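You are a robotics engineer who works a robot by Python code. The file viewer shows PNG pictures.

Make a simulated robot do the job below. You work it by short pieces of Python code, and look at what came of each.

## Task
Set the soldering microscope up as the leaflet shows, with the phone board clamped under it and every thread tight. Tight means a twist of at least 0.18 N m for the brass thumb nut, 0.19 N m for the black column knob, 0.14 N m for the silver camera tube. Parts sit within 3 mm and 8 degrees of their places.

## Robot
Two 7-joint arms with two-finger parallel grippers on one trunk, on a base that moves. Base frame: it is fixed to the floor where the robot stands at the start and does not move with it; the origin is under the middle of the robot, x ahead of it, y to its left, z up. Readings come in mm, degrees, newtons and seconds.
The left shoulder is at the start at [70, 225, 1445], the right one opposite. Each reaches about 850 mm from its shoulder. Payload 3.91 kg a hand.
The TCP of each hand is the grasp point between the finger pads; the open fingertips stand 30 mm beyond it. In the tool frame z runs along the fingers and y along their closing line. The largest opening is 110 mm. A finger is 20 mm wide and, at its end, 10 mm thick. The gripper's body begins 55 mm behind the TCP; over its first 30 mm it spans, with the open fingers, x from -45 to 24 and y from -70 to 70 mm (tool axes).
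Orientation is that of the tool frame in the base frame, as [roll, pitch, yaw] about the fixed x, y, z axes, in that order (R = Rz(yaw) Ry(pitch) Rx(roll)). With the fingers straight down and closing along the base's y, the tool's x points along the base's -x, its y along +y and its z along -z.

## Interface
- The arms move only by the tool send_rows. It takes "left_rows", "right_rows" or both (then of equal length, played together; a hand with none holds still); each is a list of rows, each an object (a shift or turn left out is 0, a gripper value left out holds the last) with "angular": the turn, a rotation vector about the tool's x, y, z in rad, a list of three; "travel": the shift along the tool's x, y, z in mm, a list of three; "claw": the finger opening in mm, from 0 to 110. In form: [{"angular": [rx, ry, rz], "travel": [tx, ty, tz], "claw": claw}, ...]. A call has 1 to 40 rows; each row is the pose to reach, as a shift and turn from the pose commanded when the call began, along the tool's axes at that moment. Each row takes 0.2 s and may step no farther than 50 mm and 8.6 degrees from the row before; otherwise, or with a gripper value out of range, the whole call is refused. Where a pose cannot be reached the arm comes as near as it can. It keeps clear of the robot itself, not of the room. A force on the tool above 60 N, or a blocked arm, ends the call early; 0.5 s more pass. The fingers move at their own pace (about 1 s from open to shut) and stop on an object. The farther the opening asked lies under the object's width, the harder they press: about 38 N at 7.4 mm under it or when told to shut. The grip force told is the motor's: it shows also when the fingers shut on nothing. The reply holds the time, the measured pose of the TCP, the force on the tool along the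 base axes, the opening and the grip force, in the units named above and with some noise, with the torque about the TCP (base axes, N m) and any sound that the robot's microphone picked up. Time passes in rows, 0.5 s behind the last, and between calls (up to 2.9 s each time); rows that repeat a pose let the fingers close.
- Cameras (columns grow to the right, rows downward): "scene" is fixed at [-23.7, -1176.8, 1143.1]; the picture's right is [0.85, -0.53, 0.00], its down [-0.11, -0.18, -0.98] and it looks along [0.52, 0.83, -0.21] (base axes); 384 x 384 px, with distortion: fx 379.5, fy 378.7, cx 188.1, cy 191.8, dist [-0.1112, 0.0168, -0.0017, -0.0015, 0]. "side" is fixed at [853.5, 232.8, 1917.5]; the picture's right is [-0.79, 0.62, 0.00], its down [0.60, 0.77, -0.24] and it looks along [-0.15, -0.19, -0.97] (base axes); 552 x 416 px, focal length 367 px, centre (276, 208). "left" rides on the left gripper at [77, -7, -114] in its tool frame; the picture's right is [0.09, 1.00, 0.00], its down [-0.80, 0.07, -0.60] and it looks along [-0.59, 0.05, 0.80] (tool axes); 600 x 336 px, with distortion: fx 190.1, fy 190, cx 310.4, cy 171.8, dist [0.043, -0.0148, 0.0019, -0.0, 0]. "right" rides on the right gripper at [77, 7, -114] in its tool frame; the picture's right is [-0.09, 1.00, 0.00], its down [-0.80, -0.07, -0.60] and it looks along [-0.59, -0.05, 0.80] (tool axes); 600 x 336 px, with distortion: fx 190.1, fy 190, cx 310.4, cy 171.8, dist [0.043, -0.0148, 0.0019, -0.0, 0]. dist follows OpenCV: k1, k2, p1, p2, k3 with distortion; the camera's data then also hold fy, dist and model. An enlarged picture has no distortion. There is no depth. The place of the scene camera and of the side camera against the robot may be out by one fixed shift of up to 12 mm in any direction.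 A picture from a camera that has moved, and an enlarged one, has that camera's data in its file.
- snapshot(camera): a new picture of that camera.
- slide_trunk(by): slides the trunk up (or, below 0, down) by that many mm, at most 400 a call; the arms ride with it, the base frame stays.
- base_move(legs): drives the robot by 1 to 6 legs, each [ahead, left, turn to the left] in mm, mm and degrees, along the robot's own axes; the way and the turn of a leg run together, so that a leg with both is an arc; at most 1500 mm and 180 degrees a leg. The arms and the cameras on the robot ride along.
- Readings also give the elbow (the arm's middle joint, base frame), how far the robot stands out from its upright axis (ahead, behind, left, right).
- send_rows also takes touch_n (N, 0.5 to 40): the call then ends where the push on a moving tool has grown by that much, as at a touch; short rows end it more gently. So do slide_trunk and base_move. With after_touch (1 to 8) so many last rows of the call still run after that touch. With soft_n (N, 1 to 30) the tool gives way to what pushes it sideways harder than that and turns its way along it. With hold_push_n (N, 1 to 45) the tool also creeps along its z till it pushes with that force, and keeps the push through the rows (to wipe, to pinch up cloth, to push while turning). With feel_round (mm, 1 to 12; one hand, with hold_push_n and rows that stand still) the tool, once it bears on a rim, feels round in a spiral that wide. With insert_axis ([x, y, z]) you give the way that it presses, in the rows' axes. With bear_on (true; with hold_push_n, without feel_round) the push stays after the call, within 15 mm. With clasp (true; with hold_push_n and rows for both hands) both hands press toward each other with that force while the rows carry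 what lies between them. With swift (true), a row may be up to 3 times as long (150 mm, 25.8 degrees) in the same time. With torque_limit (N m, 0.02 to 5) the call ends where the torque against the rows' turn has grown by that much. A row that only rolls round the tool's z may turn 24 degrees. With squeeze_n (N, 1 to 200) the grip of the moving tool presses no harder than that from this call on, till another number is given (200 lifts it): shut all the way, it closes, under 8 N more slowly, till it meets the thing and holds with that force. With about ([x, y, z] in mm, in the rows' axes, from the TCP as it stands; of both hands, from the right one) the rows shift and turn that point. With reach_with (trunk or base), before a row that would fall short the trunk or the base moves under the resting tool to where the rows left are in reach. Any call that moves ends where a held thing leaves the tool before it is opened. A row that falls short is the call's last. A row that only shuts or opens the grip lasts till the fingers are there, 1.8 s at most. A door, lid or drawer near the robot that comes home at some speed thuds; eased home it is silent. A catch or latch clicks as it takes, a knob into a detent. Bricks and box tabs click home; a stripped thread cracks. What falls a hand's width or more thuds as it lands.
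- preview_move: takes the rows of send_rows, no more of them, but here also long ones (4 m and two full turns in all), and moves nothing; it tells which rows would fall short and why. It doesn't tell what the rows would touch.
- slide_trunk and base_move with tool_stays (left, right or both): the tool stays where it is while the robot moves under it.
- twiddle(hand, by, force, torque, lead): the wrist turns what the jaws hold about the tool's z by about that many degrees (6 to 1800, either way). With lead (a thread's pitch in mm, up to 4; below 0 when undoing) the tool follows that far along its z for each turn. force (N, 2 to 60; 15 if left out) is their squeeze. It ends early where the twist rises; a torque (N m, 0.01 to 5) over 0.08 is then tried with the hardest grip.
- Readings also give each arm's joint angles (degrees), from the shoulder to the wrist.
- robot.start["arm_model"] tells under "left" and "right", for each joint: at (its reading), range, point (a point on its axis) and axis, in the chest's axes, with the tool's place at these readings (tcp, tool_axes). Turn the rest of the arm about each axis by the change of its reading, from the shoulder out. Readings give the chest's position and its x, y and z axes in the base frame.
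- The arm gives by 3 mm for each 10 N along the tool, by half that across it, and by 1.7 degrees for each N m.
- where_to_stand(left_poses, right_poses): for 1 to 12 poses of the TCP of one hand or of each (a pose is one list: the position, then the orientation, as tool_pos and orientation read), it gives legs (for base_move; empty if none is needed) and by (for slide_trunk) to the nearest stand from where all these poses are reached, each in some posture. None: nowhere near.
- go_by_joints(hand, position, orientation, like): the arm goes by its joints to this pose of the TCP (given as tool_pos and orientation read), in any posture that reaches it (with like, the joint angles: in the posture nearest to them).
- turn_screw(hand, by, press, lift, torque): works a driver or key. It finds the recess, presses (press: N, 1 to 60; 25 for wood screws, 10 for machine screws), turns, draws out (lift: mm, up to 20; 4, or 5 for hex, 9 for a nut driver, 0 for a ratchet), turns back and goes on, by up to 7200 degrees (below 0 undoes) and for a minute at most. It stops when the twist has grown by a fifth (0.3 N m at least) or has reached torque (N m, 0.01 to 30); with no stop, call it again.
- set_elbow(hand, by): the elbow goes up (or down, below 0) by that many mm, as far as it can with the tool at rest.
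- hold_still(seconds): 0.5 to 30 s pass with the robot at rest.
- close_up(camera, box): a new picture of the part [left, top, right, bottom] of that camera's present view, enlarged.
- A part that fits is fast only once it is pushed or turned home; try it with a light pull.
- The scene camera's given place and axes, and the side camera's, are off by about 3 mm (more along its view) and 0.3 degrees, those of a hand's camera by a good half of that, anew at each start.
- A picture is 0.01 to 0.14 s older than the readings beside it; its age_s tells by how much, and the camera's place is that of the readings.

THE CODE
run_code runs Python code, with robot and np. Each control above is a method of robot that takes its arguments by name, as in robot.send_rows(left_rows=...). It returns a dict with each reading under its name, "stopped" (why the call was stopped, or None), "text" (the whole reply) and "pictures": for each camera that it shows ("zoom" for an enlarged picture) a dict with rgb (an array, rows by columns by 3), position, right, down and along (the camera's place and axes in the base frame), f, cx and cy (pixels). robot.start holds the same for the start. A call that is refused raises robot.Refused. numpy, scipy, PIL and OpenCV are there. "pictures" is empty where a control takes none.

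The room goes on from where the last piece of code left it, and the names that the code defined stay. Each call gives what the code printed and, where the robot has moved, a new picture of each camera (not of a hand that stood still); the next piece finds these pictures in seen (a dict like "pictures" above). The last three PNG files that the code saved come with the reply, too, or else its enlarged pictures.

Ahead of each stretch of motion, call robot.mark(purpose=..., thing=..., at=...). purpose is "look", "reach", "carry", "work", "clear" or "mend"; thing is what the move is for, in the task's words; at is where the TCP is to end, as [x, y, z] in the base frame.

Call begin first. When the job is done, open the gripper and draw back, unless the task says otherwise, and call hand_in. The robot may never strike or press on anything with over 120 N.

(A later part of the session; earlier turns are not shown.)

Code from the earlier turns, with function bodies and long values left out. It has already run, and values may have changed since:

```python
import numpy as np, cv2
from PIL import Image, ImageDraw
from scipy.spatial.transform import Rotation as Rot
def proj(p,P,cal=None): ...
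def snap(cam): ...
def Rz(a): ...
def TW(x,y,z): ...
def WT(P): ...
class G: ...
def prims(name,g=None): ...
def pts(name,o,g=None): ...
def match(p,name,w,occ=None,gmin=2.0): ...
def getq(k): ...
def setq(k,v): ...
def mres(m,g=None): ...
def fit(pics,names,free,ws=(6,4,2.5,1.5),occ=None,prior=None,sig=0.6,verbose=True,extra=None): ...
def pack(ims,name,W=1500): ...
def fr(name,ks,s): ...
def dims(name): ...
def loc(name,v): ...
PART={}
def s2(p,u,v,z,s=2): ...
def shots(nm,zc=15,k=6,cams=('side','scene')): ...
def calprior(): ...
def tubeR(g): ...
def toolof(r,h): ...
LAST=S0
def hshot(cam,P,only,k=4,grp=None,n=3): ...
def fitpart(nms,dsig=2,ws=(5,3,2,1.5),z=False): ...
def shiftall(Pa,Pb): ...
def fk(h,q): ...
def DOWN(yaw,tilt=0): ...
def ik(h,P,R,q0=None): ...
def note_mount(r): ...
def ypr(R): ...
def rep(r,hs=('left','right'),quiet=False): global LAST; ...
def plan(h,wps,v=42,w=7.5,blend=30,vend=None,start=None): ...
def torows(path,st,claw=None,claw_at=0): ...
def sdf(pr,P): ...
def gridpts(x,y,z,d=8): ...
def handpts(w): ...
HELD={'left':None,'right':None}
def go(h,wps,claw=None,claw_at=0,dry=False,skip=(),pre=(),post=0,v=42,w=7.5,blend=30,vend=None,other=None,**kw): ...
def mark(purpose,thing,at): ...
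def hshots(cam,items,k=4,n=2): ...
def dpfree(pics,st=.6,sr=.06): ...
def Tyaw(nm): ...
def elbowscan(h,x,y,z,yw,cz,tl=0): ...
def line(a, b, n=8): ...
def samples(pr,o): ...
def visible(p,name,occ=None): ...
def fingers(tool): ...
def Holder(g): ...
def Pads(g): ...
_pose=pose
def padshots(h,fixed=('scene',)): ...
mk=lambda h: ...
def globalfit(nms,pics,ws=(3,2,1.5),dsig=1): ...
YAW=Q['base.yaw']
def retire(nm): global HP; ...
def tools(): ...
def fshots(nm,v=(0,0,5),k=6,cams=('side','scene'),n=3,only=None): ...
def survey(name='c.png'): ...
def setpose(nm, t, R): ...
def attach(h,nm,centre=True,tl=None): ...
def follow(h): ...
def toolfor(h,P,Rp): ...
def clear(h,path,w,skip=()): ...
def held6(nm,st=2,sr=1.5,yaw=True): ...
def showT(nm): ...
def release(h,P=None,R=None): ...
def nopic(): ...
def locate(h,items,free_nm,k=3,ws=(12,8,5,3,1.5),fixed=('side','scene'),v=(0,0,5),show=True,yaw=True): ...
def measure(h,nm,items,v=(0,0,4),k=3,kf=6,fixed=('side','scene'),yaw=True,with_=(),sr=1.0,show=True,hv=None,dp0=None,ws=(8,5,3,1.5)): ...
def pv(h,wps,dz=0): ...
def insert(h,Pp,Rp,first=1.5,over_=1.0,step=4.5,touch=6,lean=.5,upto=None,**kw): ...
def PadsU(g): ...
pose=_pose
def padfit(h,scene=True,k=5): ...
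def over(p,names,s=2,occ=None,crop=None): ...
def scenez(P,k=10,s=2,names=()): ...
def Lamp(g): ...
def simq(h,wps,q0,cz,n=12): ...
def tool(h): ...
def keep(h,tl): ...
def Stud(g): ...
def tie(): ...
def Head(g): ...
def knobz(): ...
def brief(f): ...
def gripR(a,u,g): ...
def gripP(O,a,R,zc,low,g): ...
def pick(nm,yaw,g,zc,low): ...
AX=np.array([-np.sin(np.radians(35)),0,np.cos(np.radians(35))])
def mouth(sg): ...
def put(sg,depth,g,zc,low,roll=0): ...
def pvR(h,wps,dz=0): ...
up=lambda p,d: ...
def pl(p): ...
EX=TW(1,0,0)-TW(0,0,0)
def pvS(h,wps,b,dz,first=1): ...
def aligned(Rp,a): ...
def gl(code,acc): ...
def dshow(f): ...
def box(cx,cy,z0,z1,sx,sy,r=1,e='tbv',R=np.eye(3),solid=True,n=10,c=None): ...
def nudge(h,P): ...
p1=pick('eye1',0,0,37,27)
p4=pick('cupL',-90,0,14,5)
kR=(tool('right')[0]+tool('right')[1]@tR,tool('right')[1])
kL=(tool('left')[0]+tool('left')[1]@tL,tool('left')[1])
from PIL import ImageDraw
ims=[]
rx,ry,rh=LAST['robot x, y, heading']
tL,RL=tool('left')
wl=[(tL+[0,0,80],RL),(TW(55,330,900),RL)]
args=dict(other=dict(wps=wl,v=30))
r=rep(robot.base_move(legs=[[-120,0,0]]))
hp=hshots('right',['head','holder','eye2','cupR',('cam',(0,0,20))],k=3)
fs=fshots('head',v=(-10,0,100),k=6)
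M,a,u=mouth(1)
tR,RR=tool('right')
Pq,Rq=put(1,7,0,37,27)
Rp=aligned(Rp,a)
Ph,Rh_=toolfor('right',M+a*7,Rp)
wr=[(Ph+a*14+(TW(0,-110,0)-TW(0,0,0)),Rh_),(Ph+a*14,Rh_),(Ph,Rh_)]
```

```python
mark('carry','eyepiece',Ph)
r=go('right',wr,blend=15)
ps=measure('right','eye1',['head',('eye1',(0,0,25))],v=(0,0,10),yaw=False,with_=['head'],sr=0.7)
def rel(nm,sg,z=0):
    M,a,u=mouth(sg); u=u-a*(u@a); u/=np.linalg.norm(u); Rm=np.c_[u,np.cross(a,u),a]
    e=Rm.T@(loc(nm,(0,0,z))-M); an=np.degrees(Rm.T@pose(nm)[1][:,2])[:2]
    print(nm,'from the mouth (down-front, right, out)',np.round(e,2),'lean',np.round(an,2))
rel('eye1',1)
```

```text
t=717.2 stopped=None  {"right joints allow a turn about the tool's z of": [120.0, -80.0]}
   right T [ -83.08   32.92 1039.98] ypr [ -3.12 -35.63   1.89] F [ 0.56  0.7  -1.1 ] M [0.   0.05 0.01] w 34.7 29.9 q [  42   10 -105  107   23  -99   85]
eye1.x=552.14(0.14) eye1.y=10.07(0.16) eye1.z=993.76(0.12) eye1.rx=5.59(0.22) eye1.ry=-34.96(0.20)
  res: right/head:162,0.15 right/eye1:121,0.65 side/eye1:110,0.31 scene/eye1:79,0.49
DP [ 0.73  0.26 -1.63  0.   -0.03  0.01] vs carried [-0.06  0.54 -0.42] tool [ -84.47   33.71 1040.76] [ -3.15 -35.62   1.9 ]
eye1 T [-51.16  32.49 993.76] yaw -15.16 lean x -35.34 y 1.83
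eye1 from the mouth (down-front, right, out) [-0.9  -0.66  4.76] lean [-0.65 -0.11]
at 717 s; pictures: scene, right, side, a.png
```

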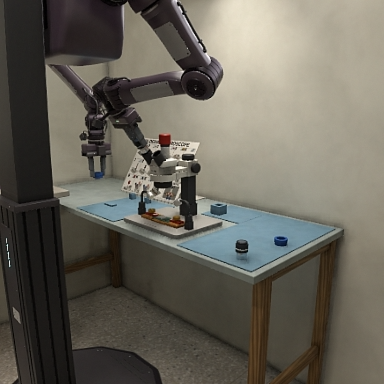

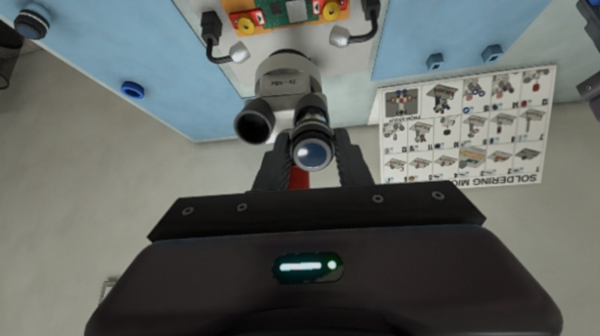

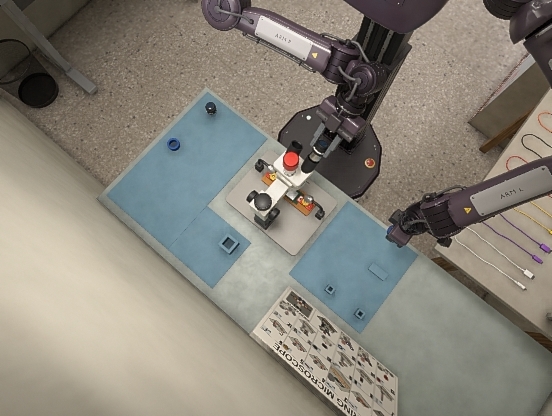

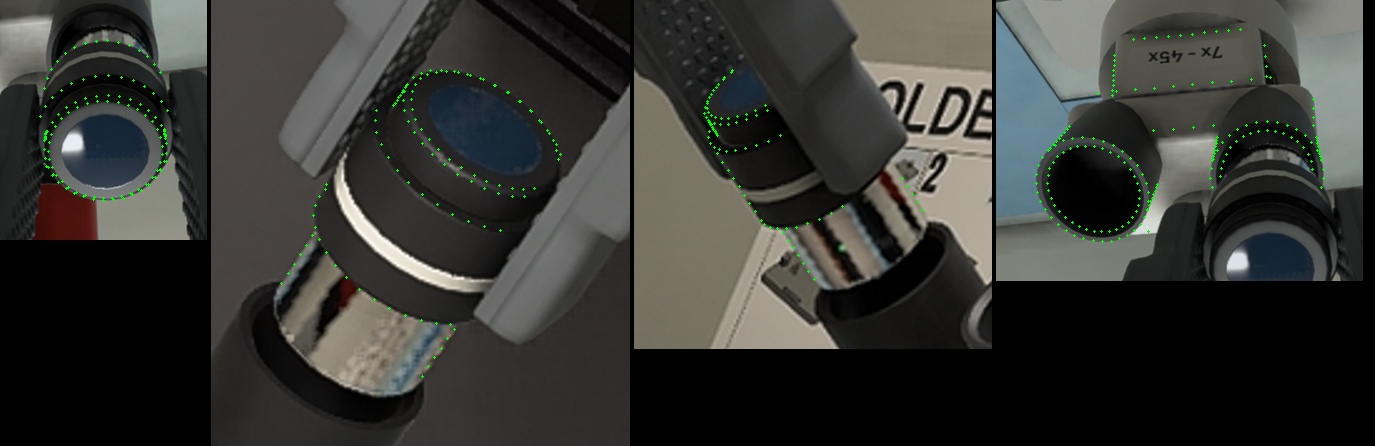

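```python
M,a,u=mouth(1)
Rp=aligned(pose('eye1')[1],a); Pp=M-a*22.2
mark('carry','eyepiece',toolfor('right',Pp,Rp)[0])
r=insert('right',Pp,Rp,first=1.8,over_=2.5,step=3.5,touch=8)
print(r.get('heard'))
ps=measure('right','eye1',['head',('eye1',(0,0,35))],v=(0,0,25),yaw=False,with_=['head'],sr=0.7)
rel('eye1',1,22.2)
```

```text
to go 27.0 lateral [-0.77 -0.61 -0.53]
t=719.9 stopped=None  {"right joints allow a turn about the tool's z of": [130.0, -120.0]}
   right T [ -67.52   31.96 1017.86] ypr [ -3.39 -36.11   1.92] F [-2.63 -1.27  3.8 ] M [-0.1  -0.02 -0.06] w 34.7 30.2 q [  40   10 -104  103   23  -94   84]
eye1 T [-33.81  30.72 971.14] yaw -15.40 lean x -35.83 y 1.84
None
eye1.x=567.25(0.15) eye1.y=12.00(0.20) eye1.z=971.22(0.12) eye1.rx=5.65(0.26) eye1.ry=-35.57(0.20)
  res: right/head:115,0.19 right/eye1:109,0.30 right/eye1:109,0.35 side/eye1:91,0.40 scene/eye1:69,0.70
DP [ 0.27 -0.42 -1.97  0.04 -0.03 -0.03] vs carried [-0.31  0.14 -0.28] tool [ -69.52   32.41 1017.97] [ -3.4  -36.06   1.96]
eye1 T [-35.99  31.16 971.22] yaw -15.53 lean x -35.95 y 1.90
eye1 from the mouth (down-front, right, out) [ 0.04 -0.18 -0.22] lean [-0.04 -0.15]
at 720 s; pictures: scene, right, side, a.png
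```

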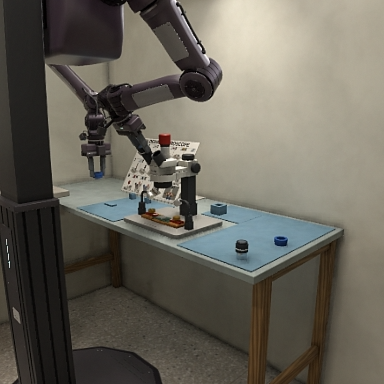

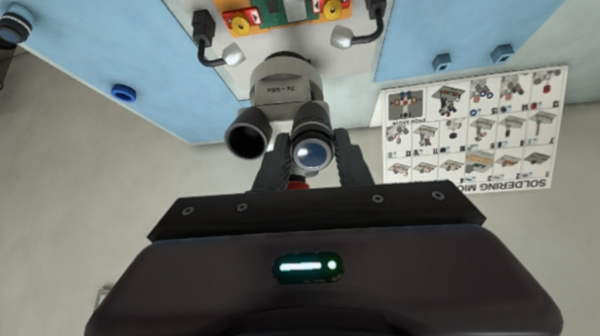

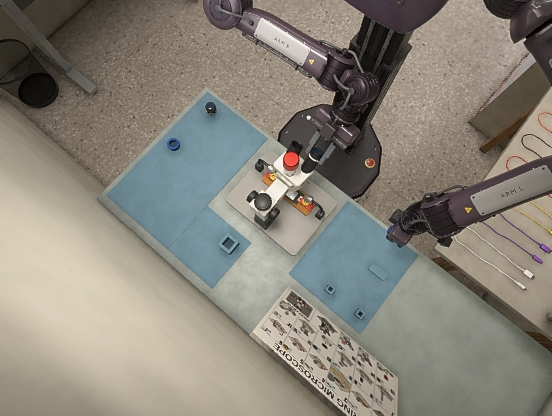

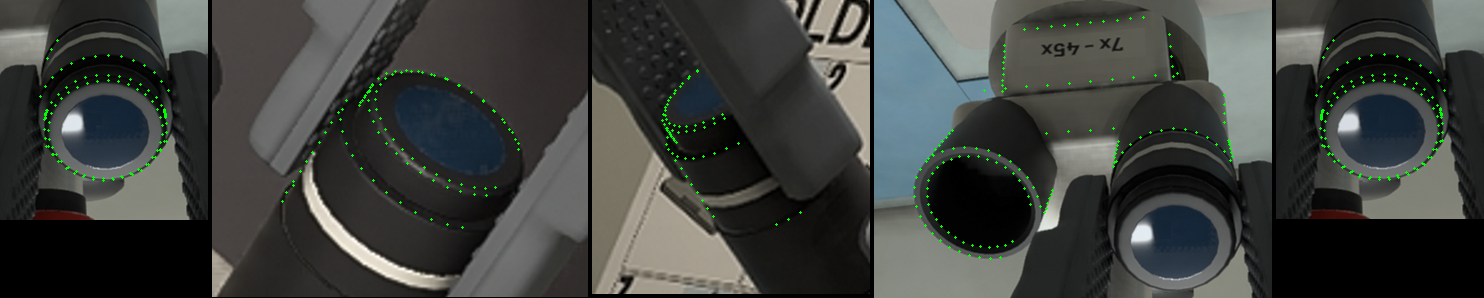

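```python
showT('arm'); showT('head')
t_,R_=tool('right'); Oh,Rh=pose('head')
M,a,u=mouth(1)
path=[(t_-a*1.0,R_,0),(t_-a*2.0,R_,0),(t_-a*2.0,R_,0),(t_-a*0.5,R_,0),(t_+a*1.0,R_,0)]
for k_ in (1,2,3,3.9,3.9):
    Rk=Rot.from_rotvec(Rh[:,2]*np.radians(k_)).as_matrix()
    path.append((Oh+Rk@(t_+a*1.0-Oh),Rk@R_,0))
rows=torows(path,(t_,R_))
mark('work','microscope head',path[-1][0])
r=rep(robot.send_rows(right_rows=rows),('right',))
print(r.get('heard'))
Rk=Rot.from_rotvec(Rh[:,2]*np.radians(3.3)).as_matrix()
setpose('head',Oh,Rk@Rh)
follow('right')
fs=fshots('head',v=(-10,0,100),k=6)
fit(fs,['head'],held6('head',1,2),ws=(8,5,3,1.5))
showT('head')
pack([over(p,['head'],s=1.5) for p in fs],'a.png')
```

```text
arm T [124.2   -0.06 893.09] yaw 0.00 lean x -0.79 y -0.20
head T [ -0.7    0.32 865.05] yaw -3.18 lean x -1.06 y -0.09
t=722.0 stopped=None  {"right joints allow a turn about the tool's z of": [130.0, -330.0]}
   right T [ -69.64   28.65 1018.71] ypr [  0.74 -36.37  -0.53] F [-0.01  3.28  0.7 ] M [ 0.04 -0.06  0.06] w 34.7 29.7 q [  41   12 -105  105   22  -92   83]
None
head.x=607.90(0.21) head.y=-11.47(0.28) head.z=864.70(0.11) head.rx=0.42(0.15) head.ry=-0.88(0.11) head.yaw=9.69(0.10)
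  res: side/head:201,0.21 scene/head:202,0.34
head T [ -1.24  -0.39 864.7 ] yaw -2.55 lean x -0.95 y -0.22
at 722 s; pictures: scene, right, side, a.png
```

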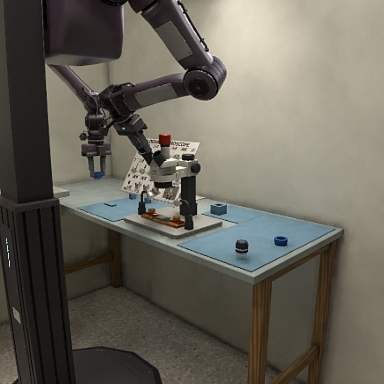

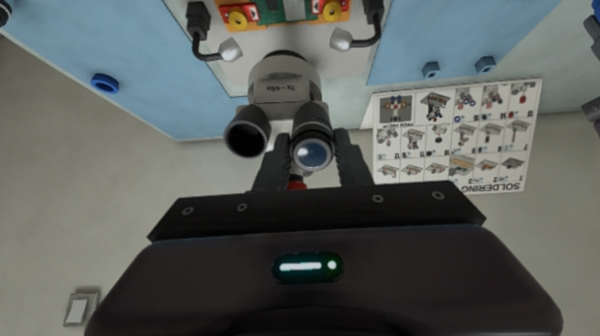

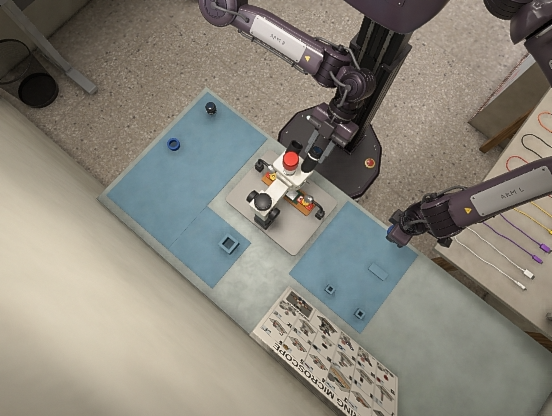

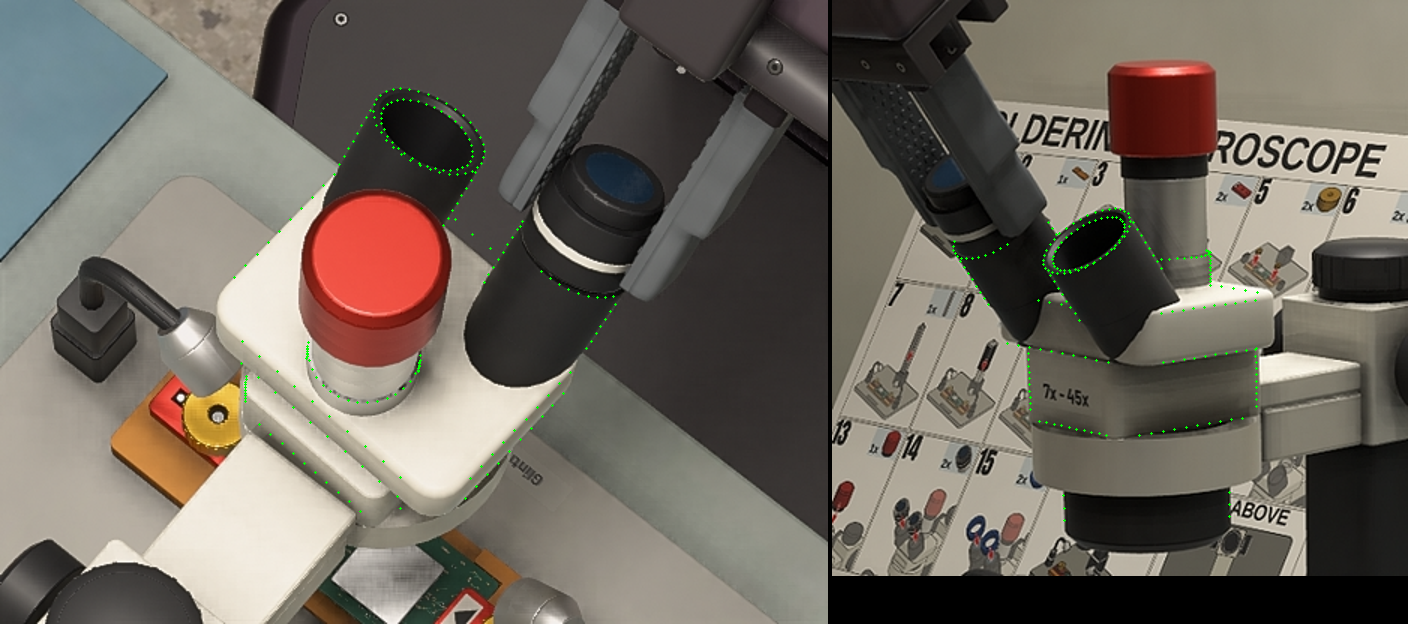

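```python
t_,R_=tool('right'); Oh,Rh=pose('head')
G=loc('head',np.array([-47.8,29,125.15])+AX*12)
path=[]
for k_ in (0.9,1.8,2.7,2.7,2.7):
    Rk=Rot.from_rotvec(Rh[:,2]*np.radians(k_)).as_matrix()
    path.append((t_+(Oh+Rk@(G-Oh)-G),R_,0))
mark('work','microscope head',path[-1][0])
r=rep(robot.send_rows(right_rows=torows(path,(t_,R_)),touch_n=6),('right',))
print(r.get('heard'))
Rk=Rot.from_rotvec(Rh[:,2]*np.radians(2)).as_matrix()
setpose('head',Oh,Rk@Rh)
follow('right')
fs=fshots('head',v=(-10,0,100),k=6)
fit(fs,['head'],held6('head',1,2),ws=(8,5,3,1.5))
showT('head')
pack([over(p,['head'],s=1.5) for p in fs],'a.png')
```

```text
t=723.1 stopped=None  {'left_mean force': [0.43, 0.29, 0.16], 'right_mean force': [-0.13, 4.08, 2.05], "right joints allow a turn about the tool's z of": [130.0, -330.0]}
   right T [ -70.91   26.56 1017.6 ] ypr [  0.66 -36.41  -0.66] F [0.76 3.01 2.5 ] M [ 0.08 -0.07  0.06] w 34.7 29.6 q [  41   13 -106  106   22  -92   83]
None
Traceback (most recent call last):
  File "code156", line 13, in <module>
    fs=fshots('head',v=(-10,0,100),k=6)
  File "code31", line 11, in fshots
    tl=tools(); return [dict(zat(c,loc(nm,v),k=k,n=n,ref=REF[c]),only=only or [nm],tools=tl) for c in cams]
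                                   ~~~^^^^^^
TypeError: 'numpy.ndarray' object is not callable
at 723 s; pictures: scene, side
```

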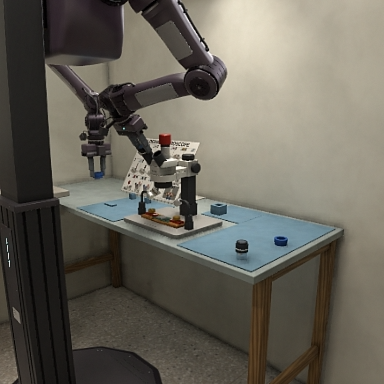

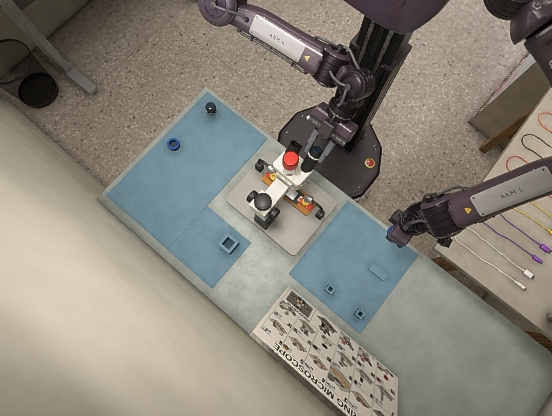

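```python
c=[k for k in object.__subclasses__() if k.__name__=='G']
print(c)
if c: G=c[-1]
else:
    for fn in (pose,_pose,prims,pts,getq,setq,mres,match,visible): dshow(fn)
```

```text
[<class 'G'>]
at 723 s; pictures: none, as the robot has not moved
```

```python
fs=fshots('head',v=(-10,0,100),k=6)
fit(fs,['head'],held6('head',1,2),ws=(8,5,3,1.5))
showT('head')
fs2=fshots('arm',v=(-40,0,10),k=5)
fit(fs2,['arm'],held6('arm',1,1),ws=(5,3,1.5)); showT('arm')
pack([over(p,['head'],s=1.5) for p in fs],'a.png')
```

```text
head.x=607.79(0.21) head.y=-12.11(0.28) head.z=864.48(0.12) head.rx=0.54(0.15) head.ry=-0.86(0.11) head.yaw=10.28(0.10)
  res: side/head:208,0.20 scene/head:202,0.43
head T [ -1.48  -0.99 864.48] yaw -1.97 lean x -0.95 y -0.34
arm.x=730.15(0.08) arm.y=15.11(0.14) arm.z=893.18(0.13) arm.rx=0.64(0.16) arm.ry=-0.96(0.07) arm.yaw=12.64(0.06)
  res: side/arm:273,0.33 scene/arm:242,0.31
arm T [123.87  -0.35 893.18] yaw 0.40 lean x -1.08 y -0.43
at 723 s; pictures: a.png
```

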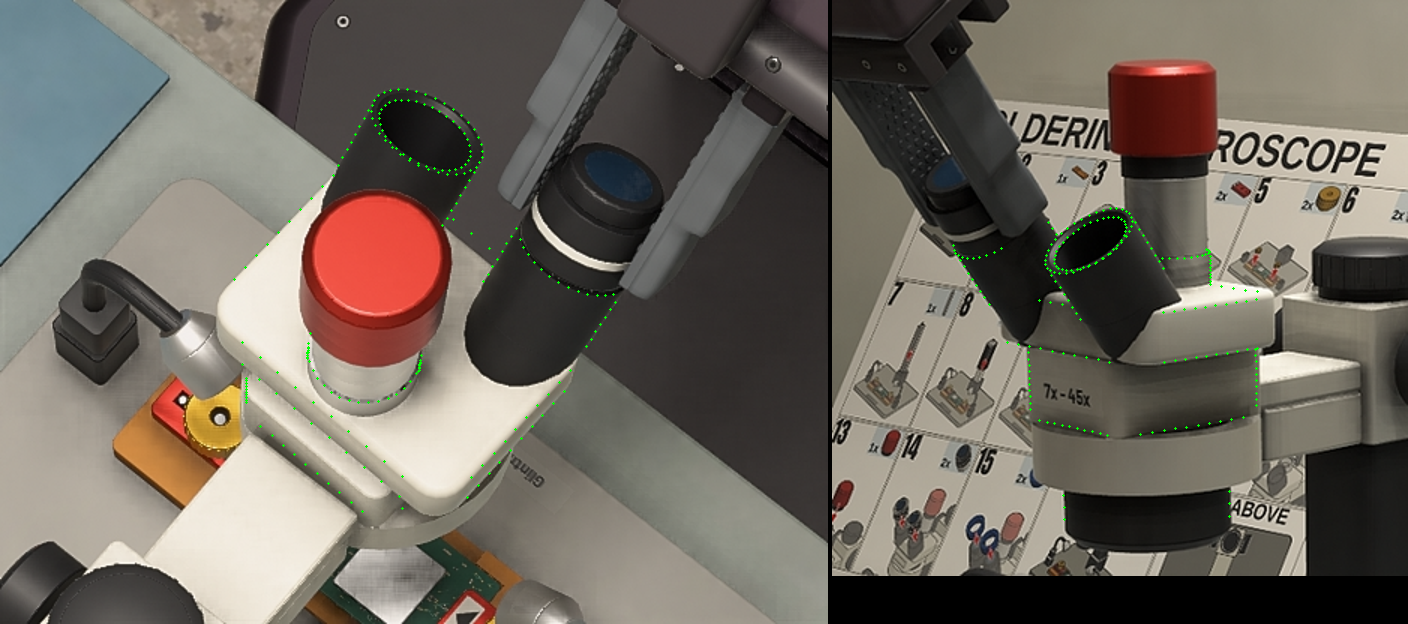

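```python
t_,R_=tool('right'); Oh,Rh=pose('head')
path=[]
for k_ in (0.8,1.6,2.4,2.4,2.4):
    Rk=Rot.from_rotvec(Rh[:,2]*np.radians(k_)).as_matrix()
    path.append((Oh+Rk@(t_-Oh)+[0,0,0.5*k_/2.4],Rk@R_,0))
mark('work','microscope head',path[-1][0])
r=rep(robot.send_rows(right_rows=torows(path,(t_,R_)),touch_n=4),('right',))
print(r.get('heard'))
Rk=Rot.from_rotvec(Rh[:,2]*np.radians(1.5)).as_matrix()
setpose('head',Oh,Rk@Rh)
follow('right')
fs=fshots('head',v=(-10,0,100),k=6)
fit(fs,['head'],held6('head',1,2),ws=(8,5,3,1.5))
showT('head')
fs2=fshots('arm',v=(-40,0,10),k=5)
fit(fs2,['arm'],held6('arm',1,1),ws=(5,3,1.5)); showT('arm')
pack([over(p,['head'],s=1.5) for p in fs],'a.png')
```

```text
t=724.3 stopped=None  {'left_mean force': [0.29, -0.3, 0.21], 'right_mean force': [-0.18, 3.08, 1.15], "right joints allow a turn about the tool's z of": [140.0, -330.0]}
   right T [ -71.19   23.29 1018.74] ypr [  3.03 -36.1   -1.97] F [0.53 3.37 1.5 ] M [ 0.05 -0.04  0.06] w 34.7 30.0 q [  41   14 -106  107   21  -90   82]
None
head.x=607.71(0.21) head.y=-12.54(0.29) head.z=864.58(0.12) head.rx=0.44(0.15) head.ry=-0.80(0.11) head.yaw=13.49(0.10)
  res: side/head:202,0.20 scene/head:195,0.34
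head T [ -1.65  -1.4  864.58] yaw 1.24 lean x -0.87 y -0.26
arm.x=730.20(0.08) arm.y=14.93(0.14) arm.z=893.25(0.12) arm.rx=0.75(0.16) arm.ry=-0.92(0.07) arm.yaw=12.62(0.06)
  res: side/arm:285,0.32 scene/arm:241,0.32
arm T [123.88  -0.54 893.25] yaw 0.37 lean x -1.06 y -0.53
at 724 s; pictures: scene, right, side, a.png
```

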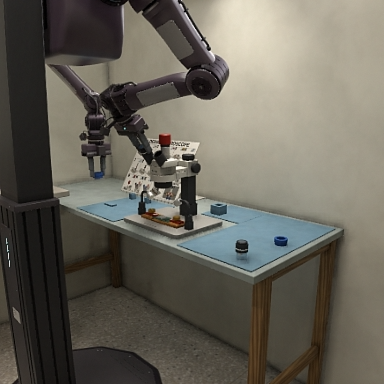

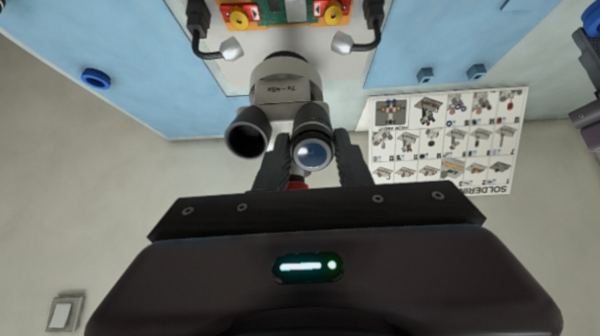

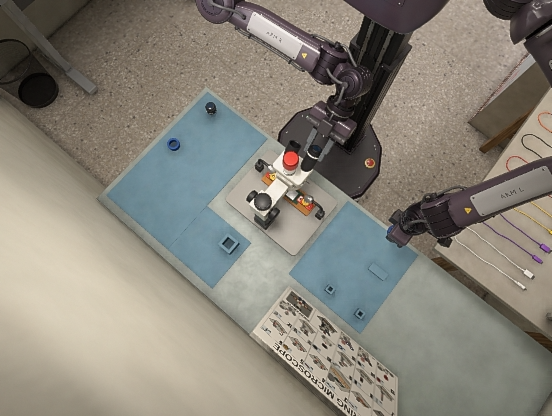

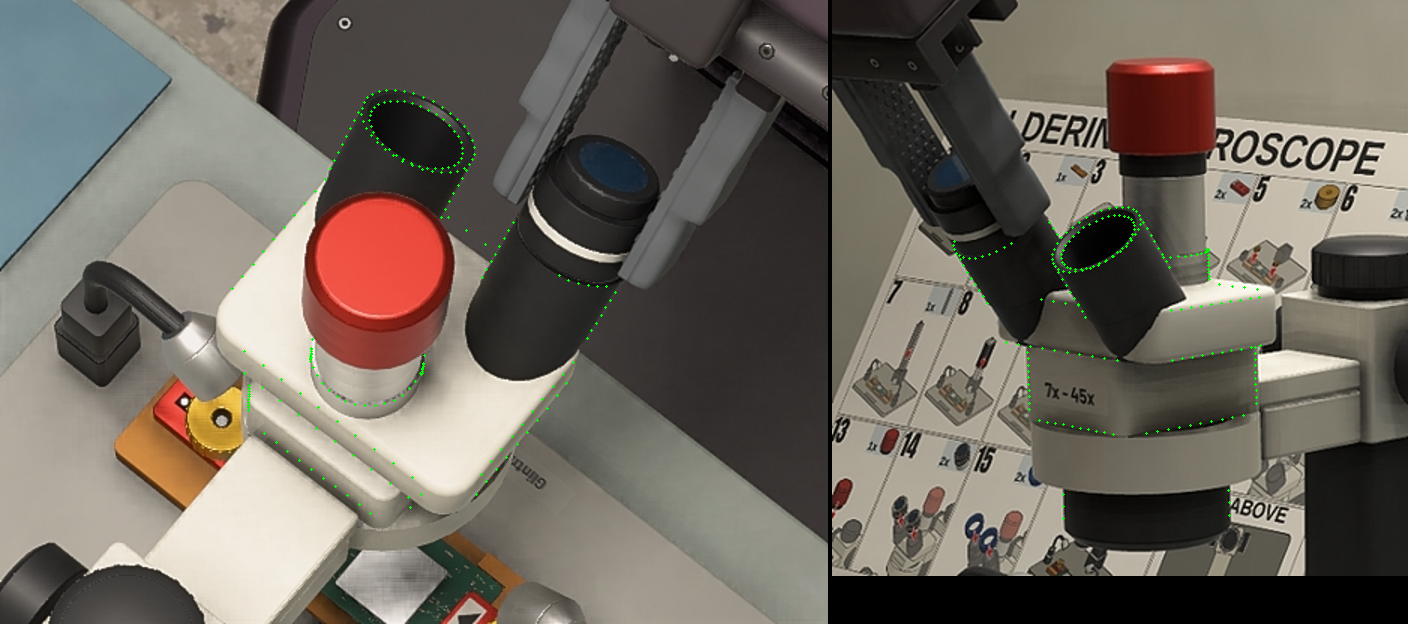

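```python
def seat(nm,sg,z):
    M,a,u=mouth(sg); setpose(nm,M+a*z,aligned(pose(nm)[1],a))
def headparts():
    a=pose('head')[1][:,2]
    setpose('tube',loc('head',(13,0,103.6)),aligned(pose('tube')[1],a)); setpose('cam',loc('tube',(0,0,38.8)),aligned(pose('cam')[1],a))
release('right'); seat('eye1',1,-22.2); headparts()
t_,R_=tool('right'); M,a,u=mouth(1)
p2=pick('eye2',0,0,37,27)
wr=[(t_+a*42,R_),(t_+a*42+(TW(0,-110,0)-TW(0,0,0)),R_),(TW(-60,-330,930),DOWN(0,12)),up(p2,80),up(p2,6)]
args=dict(pre=[{'claw':52}],claw=52,blend=15)
go('right',wr,dry=True,**args)
```

```text
right 18 rows; clear eye1:7 eye2:8 head:17 mat:33 cam:40 tube:45
   every row is in reach
at 724 s; pictures: scene, side
```

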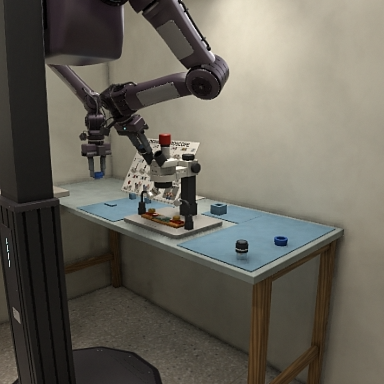

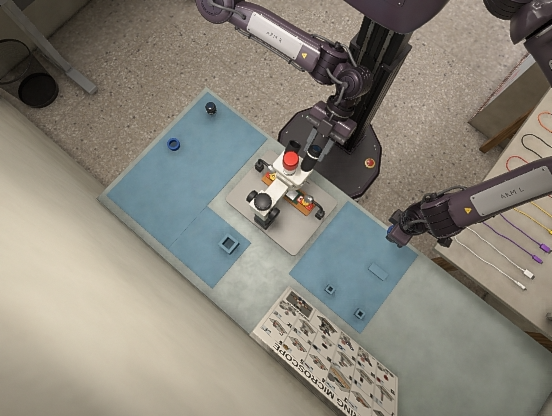

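```python
mark('clear','eyepiece',t_+a*42)
r=rep(robot.send_rows(right_rows=[{'claw':52}]),('right',))
if r['right_grip_width']>49:
    t_,R_=tool('right')
    wr=[(t_+a*42,R_),(t_+a*42+(TW(0,-110,0)-TW(0,0,0)),R_),(TW(-60,-330,930),DOWN(0,12)),up(p2,80),up(p2,4)]
    mark('reach','eyepiece',p2[0])
    r=go('right',wr,claw=58,claw_at=2,blend=15)
    ps=locate('right',['eye2'],'eye2',yaw=False,v=(0,0,25))
    showT('eye2')
```

```text
t=725.6 stopped=None  {'left_mean force': [0.19, 0.01, 0.03], 'right_mean force': [-0.12, 0.85, 0.85], "right joints allow a turn about the tool's z of": [140.0, -330.0]}
   right T [ -72.24   21.74 1017.37] ypr [  3.09 -36.08  -1.84] F [-0.36 -0.23 -0.3 ] M [ 0.05  0.02 -0.01] w 51.9 0.1 q [  41   14 -106  107   21  -90   82]
t=730.1 stopped=None  {"right joints allow a turn about the tool's z of": [210.0, -300.0]}
   right T [ -53.61 -394.31  785.43] ypr [ 0.08 -0.27  0.19] F [0.36 0.23 0.1 ] M [-0.03  0.01  0.03] w 58.1 0.0 q [  5  43 -39  70 -44 -34  74]
eye2.x=639.04(0.10) eye2.y=-408.77(0.12)
  res: right/eye2:145,0.63 side/eye2:67,0.38 scene/eye2:130,0.31
DP [-1.44 -1.38 -1.8  -0.   -0.03 -0.01] moved [-0.11 -0.15  0.  ] tool [ -55.91 -395.64  786.05] [ 0.07 -0.27  0.23]
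eye2 T [ -55.09 -395.25  723.93] yaw -12.25 lean x 0.00 y 0.00
at 730 s; pictures: scene, right, side, a.png
```

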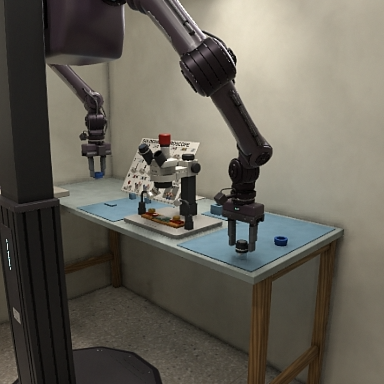

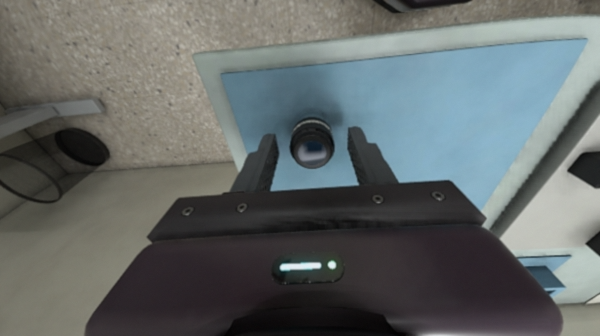

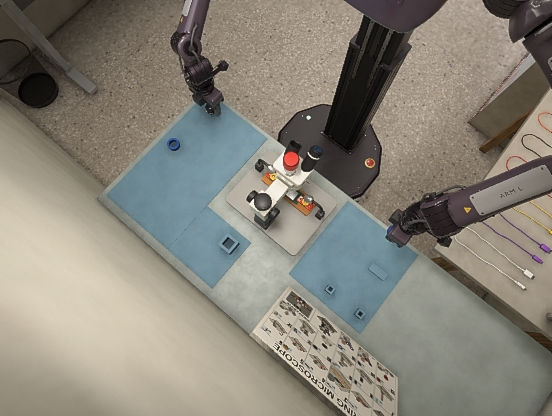

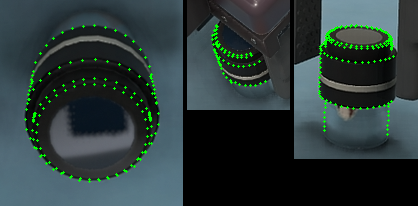

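```python
p2=pick('eye2',0,0,37,27)
tR=nudge('right',p2[0]); print(tR)
kR=(tool('right')[0]+tool('right')[1]@tR,tool('right')[1])
mark('reach','eyepiece',p2[0])
r=rep(robot.send_rows(right_rows=[{'travel':tR,'claw':50},{'travel':tR,'claw':29}]),('right',))
keep('right',kR); attach('right','eye2')
fs=fshots('head',v=(-10,0,100),k=6,only=['head','eye1'])
fit(fs,['head'],held6('head',1,2),ws=(8,5,3,1.5)); showT('head'); headparts(); seat('eye1',1,-22.2)
fs1=fshots('eye1',v=(0,0,35),k=10)
fit(fs1,['eye1'],held6('eye1',1,1,yaw=False),ws=(8,5,3,1.5)); rel('eye1',1,22.2)
M,a,u=mouth(-1)
Pq,Rq=put(-1,7,0,37,27)
Rp=aligned(Rq@HELD['right'][2],a)
Ph,Rh_=toolfor('right',M+a*7,Rp)
t_,R_=tool('right')
EY=TW(0,1,0)-TW(0,0,0)
wr=[(t_+[0,0,90],R_),(TW(-75,-260,990),DOWN(0,20)),(Ph+a*14-EY*60,Rh_),(Ph+a*10,Rh_),(Ph,Rh_)]
go('right',wr,dry=True,blend=20)
pack([over(p,['eye1','head'],s=1.3) for p in fs1],'a.png')
```

```text
[-0.79, 0.41, 5.13]
t=731.5 stopped=None  {"right joints allow a turn about the tool's z of": [210.0, -300.0]}
   right T [ -54.65 -394.6   781.12] ypr [ 0.07 -0.2   0.12] F [-0.22 -0.06  0.6 ] M [-0.   -0.02  0.01] w 34.7 29.6 q [  6  42 -39  68 -44 -34  73]
eye2 in tool [ 0.27  0.23 57.  ]
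head.x=607.67(0.21) head.y=-11.87(0.29) head.z=864.63(0.12) head.rx=0.17(0.15) head.ry=-0.87(0.11) head.yaw=13.14(0.10)
  res: side/head:213,0.26 scene/head:202,0.31
head T [ -1.55  -0.73 864.63] yaw 0.90 lean x -0.88 y 0.02
eye1.x=564.80(0.14) eye1.y=7.98(0.17) eye1.z=970.89(0.11) eye1.rx=8.36(0.23) eye1.ry=-34.49(0.20)
  res: side/eye1:140,0.74 scene/eye1:140,0.39
eye1 from the mouth (down-front, right, out) [0.36 0.1  0.2 ] lean [-0.39  0.31]
right 16 rows; clear *head:7 *mat:12 eye1:15 *eye1:23 head:34 mat:39
   every row is in reach
at 732 s; pictures: scene, right, side, a.png
```

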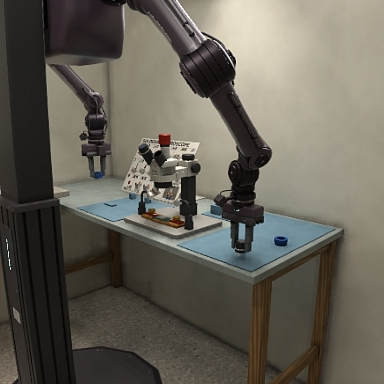

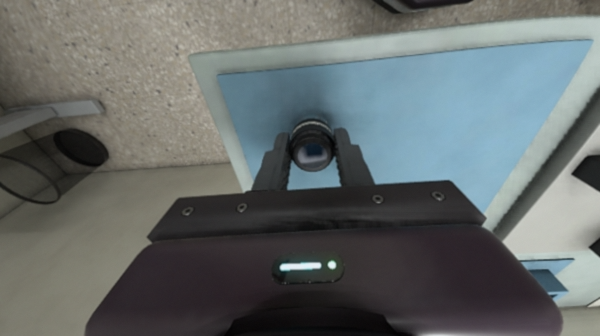

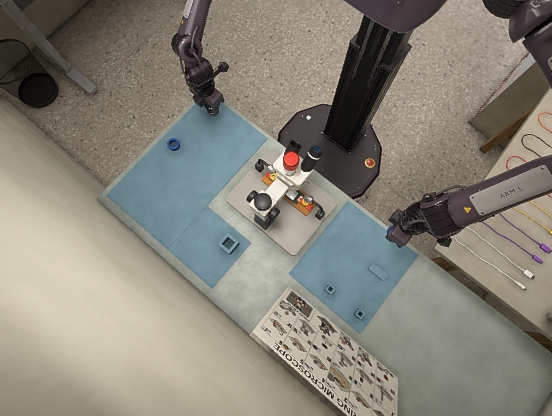

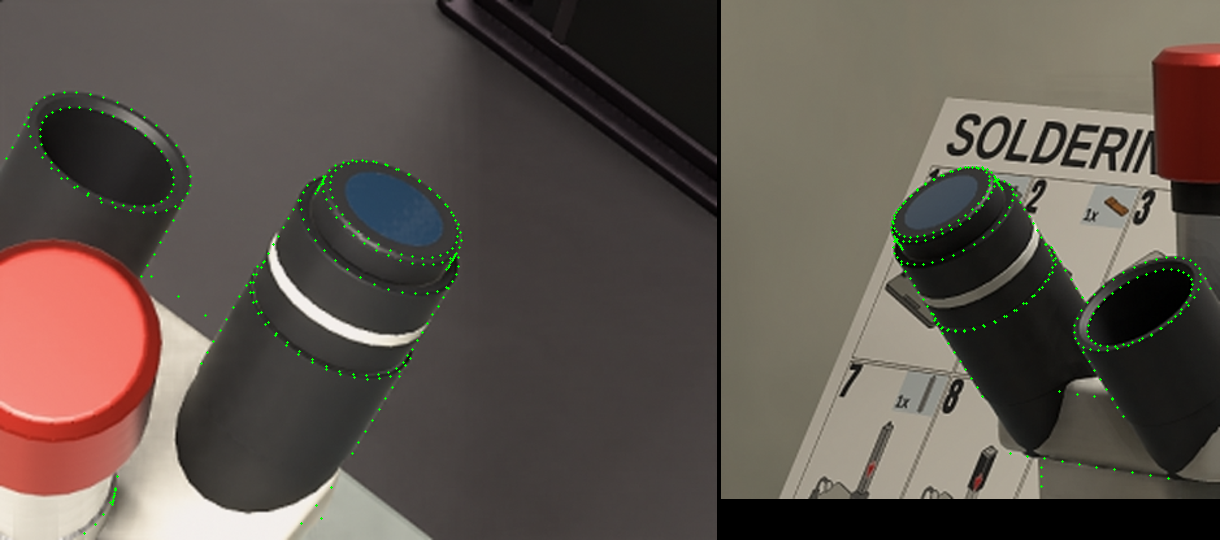

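```python
mark('carry','eyepiece',Ph)
r=go('right',wr,blend=20)
ps=measure('right','eye2',['head',('eye1',(0,0,35)),('eye2',(0,0,25))],v=(0,0,10),yaw=False,with_=['head'],sr=0.7)
rel('eye2',-1)
```

```text
t=735.5 stopped=None  {"right joints allow a turn about the tool's z of": [120.0, -100.0]}
   right T [ -85.38  -30.75 1042.73] ypr [  0.56 -35.86  -0.53] F [ 1.64  0.46 -1.1 ] M [-0.02 -0.01 -0.02] w 34.7 29.1 q [  41   25 -102  120    3  -94   98]
out of view eye2
eye2.x=562.41(0.13) eye2.y=-51.13(0.15) eye2.z=995.95(0.11) eye2.rx=7.77(0.21) eye2.ry=-34.38(0.18)
  res: right/head:115,0.24 right/eye1:144,0.43 right/eye2:127,0.36 side/eye2:110,0.28 scene/eye2:83,0.62
DP [ 0.18 -1.03 -1.59 -0.05 -0.04 -0.01] vs carried [-0.31  0.3   0.01] tool [ -87.16  -30.53 1042.37] [  0.53 -35.91  -0.49]
eye2 T [-54.11 -29.5  995.95] yaw -11.71 lean x -35.24 y -0.28
eye2 from the mouth (down-front, right, out) [-1.39 -0.98  7.52] lean [-0.64 -0.21]
at 735 s; pictures: scene, right, side, a.png
```

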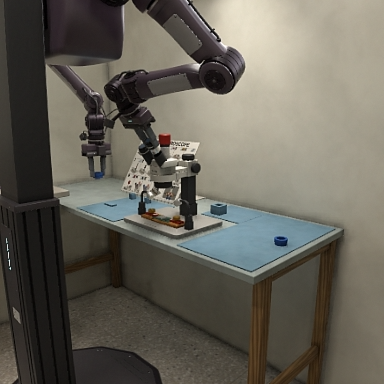

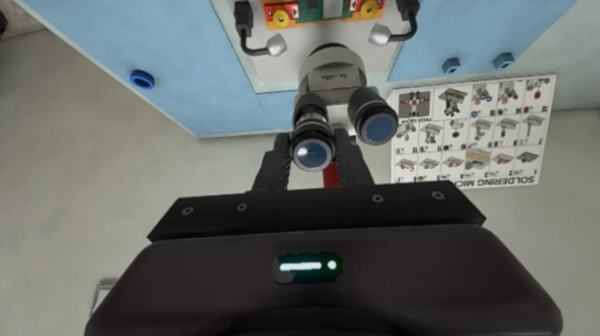

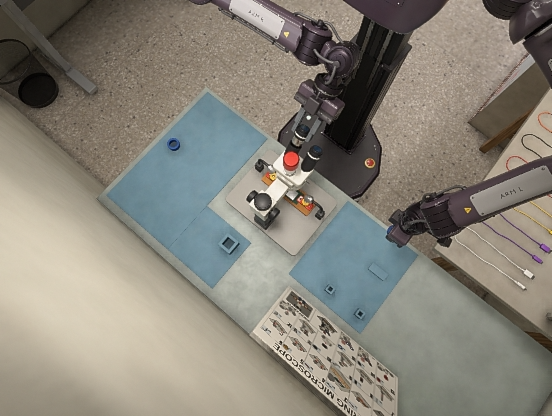

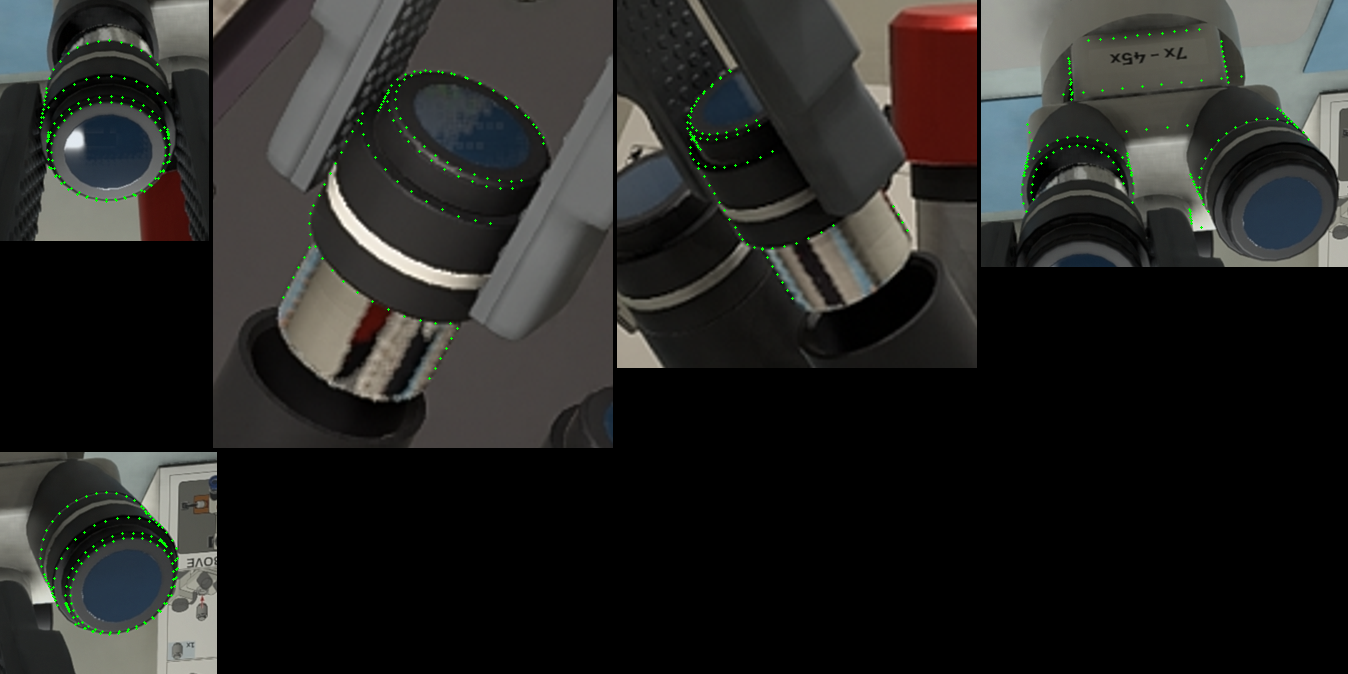

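```python
M,a,u=mouth(-1)
Rp=aligned(pose('eye2')[1],a); Pp=M-a*22.2
mark('carry','eyepiece',toolfor('right',Pp,Rp)[0])
r=insert('right',Pp,Rp,first=2.0,over_=2.8,step=3.5,touch=8)
print(r.get('heard'))
ps=measure('right','eye2',['head',('eye1',(0,0,35)),('eye2',(0,0,35))],v=(0,0,25),yaw=False,with_=['head'],sr=0.7)
rel('eye2',-1,22.2)
```

```text
to go 29.7 lateral [-1.11 -1.   -0.81]
t=738.4 stopped=None  {"right joints allow a turn about the tool's z of": [130.0, -330.0]}
   right T [ -69.61  -30.26 1016.12] ypr [  0.59 -36.46  -0.39] F [-3.8  -1.94  4.7 ] M [-0.05  0.08 -0.04] w 34.7 29.7 q [  42   24 -103  114    3  -89   99]
eye2 T [-36.12 -29.32 970.02] yaw -11.65 lean x -35.80 y -0.19
None
eye2.x=578.08(0.17) eye2.y=-47.70(0.21) eye2.z=970.71(0.12) eye2.rx=8.05(0.27) eye2.ry=-35.10(0.22)
  res: right/head:84,0.75 right/eye1:109,0.49 right/eye2:111,0.48 right/eye2:110,0.47 side/eye2:89,0.29 scene/eye2:72,0.91
DP [-0.4   0.28 -0.99  0.03 -0.03  0.11] vs carried [-1.76 -0.11  0.54] tool [ -70.53  -30.69 1016.58] [  0.5  -36.44  -0.44]
eye2 T [-38.07 -29.47 970.71] yaw -11.70 lean x -36.01 y -0.39
eye2 from the mouth (down-front, right, out) [ 0.46 -0.81 -0.13] lean [ 0.13 -0.11]
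at 738 s; pictures: scene, right, side, a.png
```

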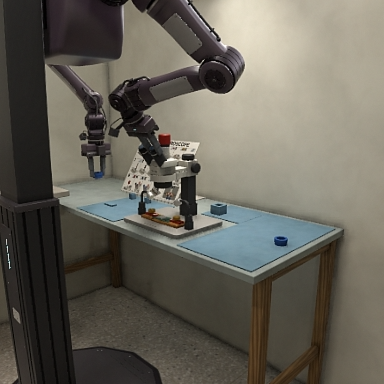

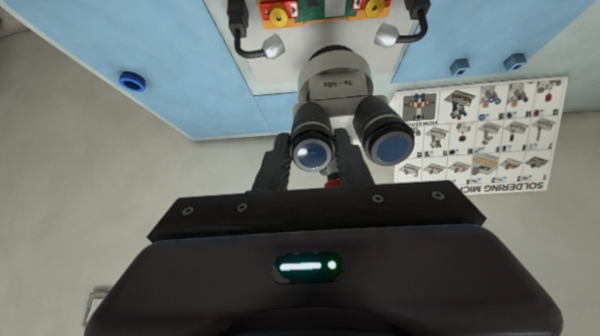

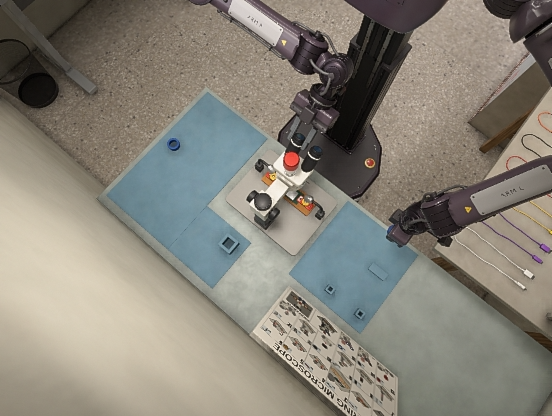

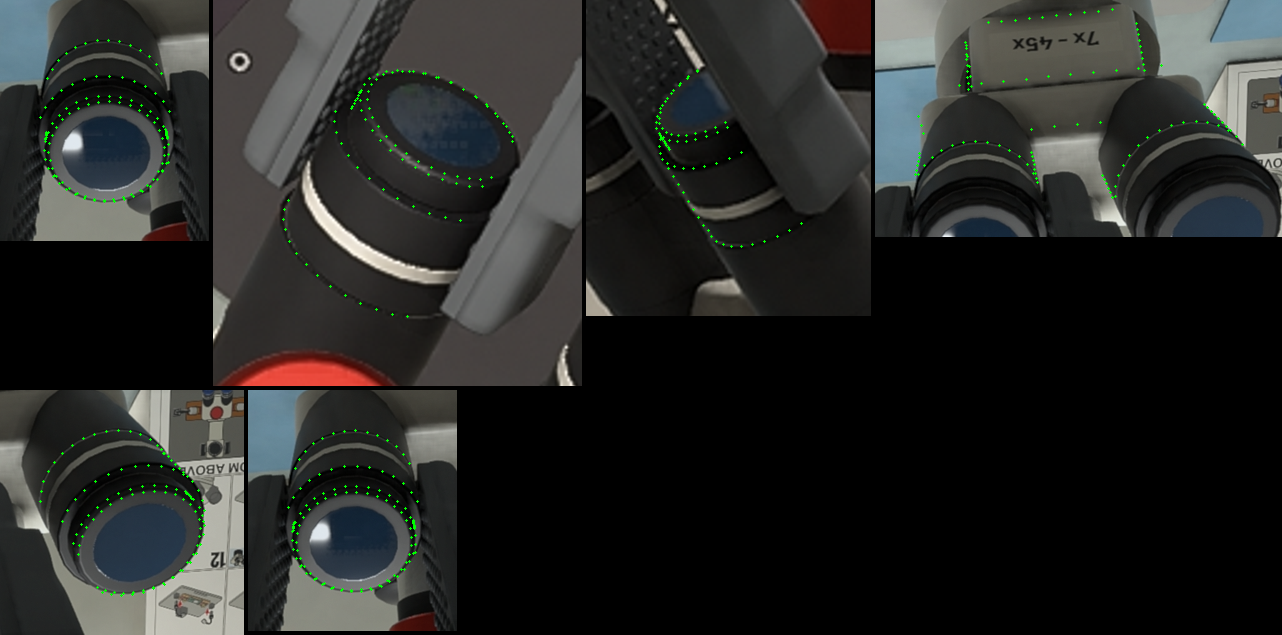

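```python
release('right'); seat('eye2',-1,-22.2); seat('eye1',1,-22.2)
def plan_pair():
    global wr,wl,args,PhL
    t_,R_=tool('right'); M,a,u=mouth(-1)
    p3=pick('cupR',0,0,14,5)
    wr=[(t_+a*42,R_),(t_+a*42-EY*90,R_),(TW(40,-330,960),DOWN(0,12)),up(p3,95)]
    follow('left')
    tl,Rl=tool('left'); M,a,u=mouth(1)
    Pq,Rq=put(1,36,0,14,5,-90)
    Rp=aligned(Rq@HELD['left'][2],a)
    PhL,RhL=toolfor('left',M+a*36.5,Rp)
    wl=[(TW(-85,220,1020),Rot.from_matrix([Rl,RhL,RhL]).mean().as_matrix()),(PhL+a*8+EY*60,RhL),(PhL+a*5,RhL),(PhL,RhL)]
    args=dict(claw=58,claw_at=1.5,blend=15,other=dict(wps=wl,pre=[{}]*5))
plan_pair()
go('right',wr,dry=True,**args)
print(WT(PhL))
```

```text
right 16 rows; clear eye1:0 eye2:11 head:16 cam:41 tube:46 cupR:81
left 17 rows; clear *eye1:9 eye1:14 *eye2:25 *head:37 eye2:39 head:42
   every row is in reach
[ -93.96   26.94 1047.41]
at 738 s; pictures: scene, side
```

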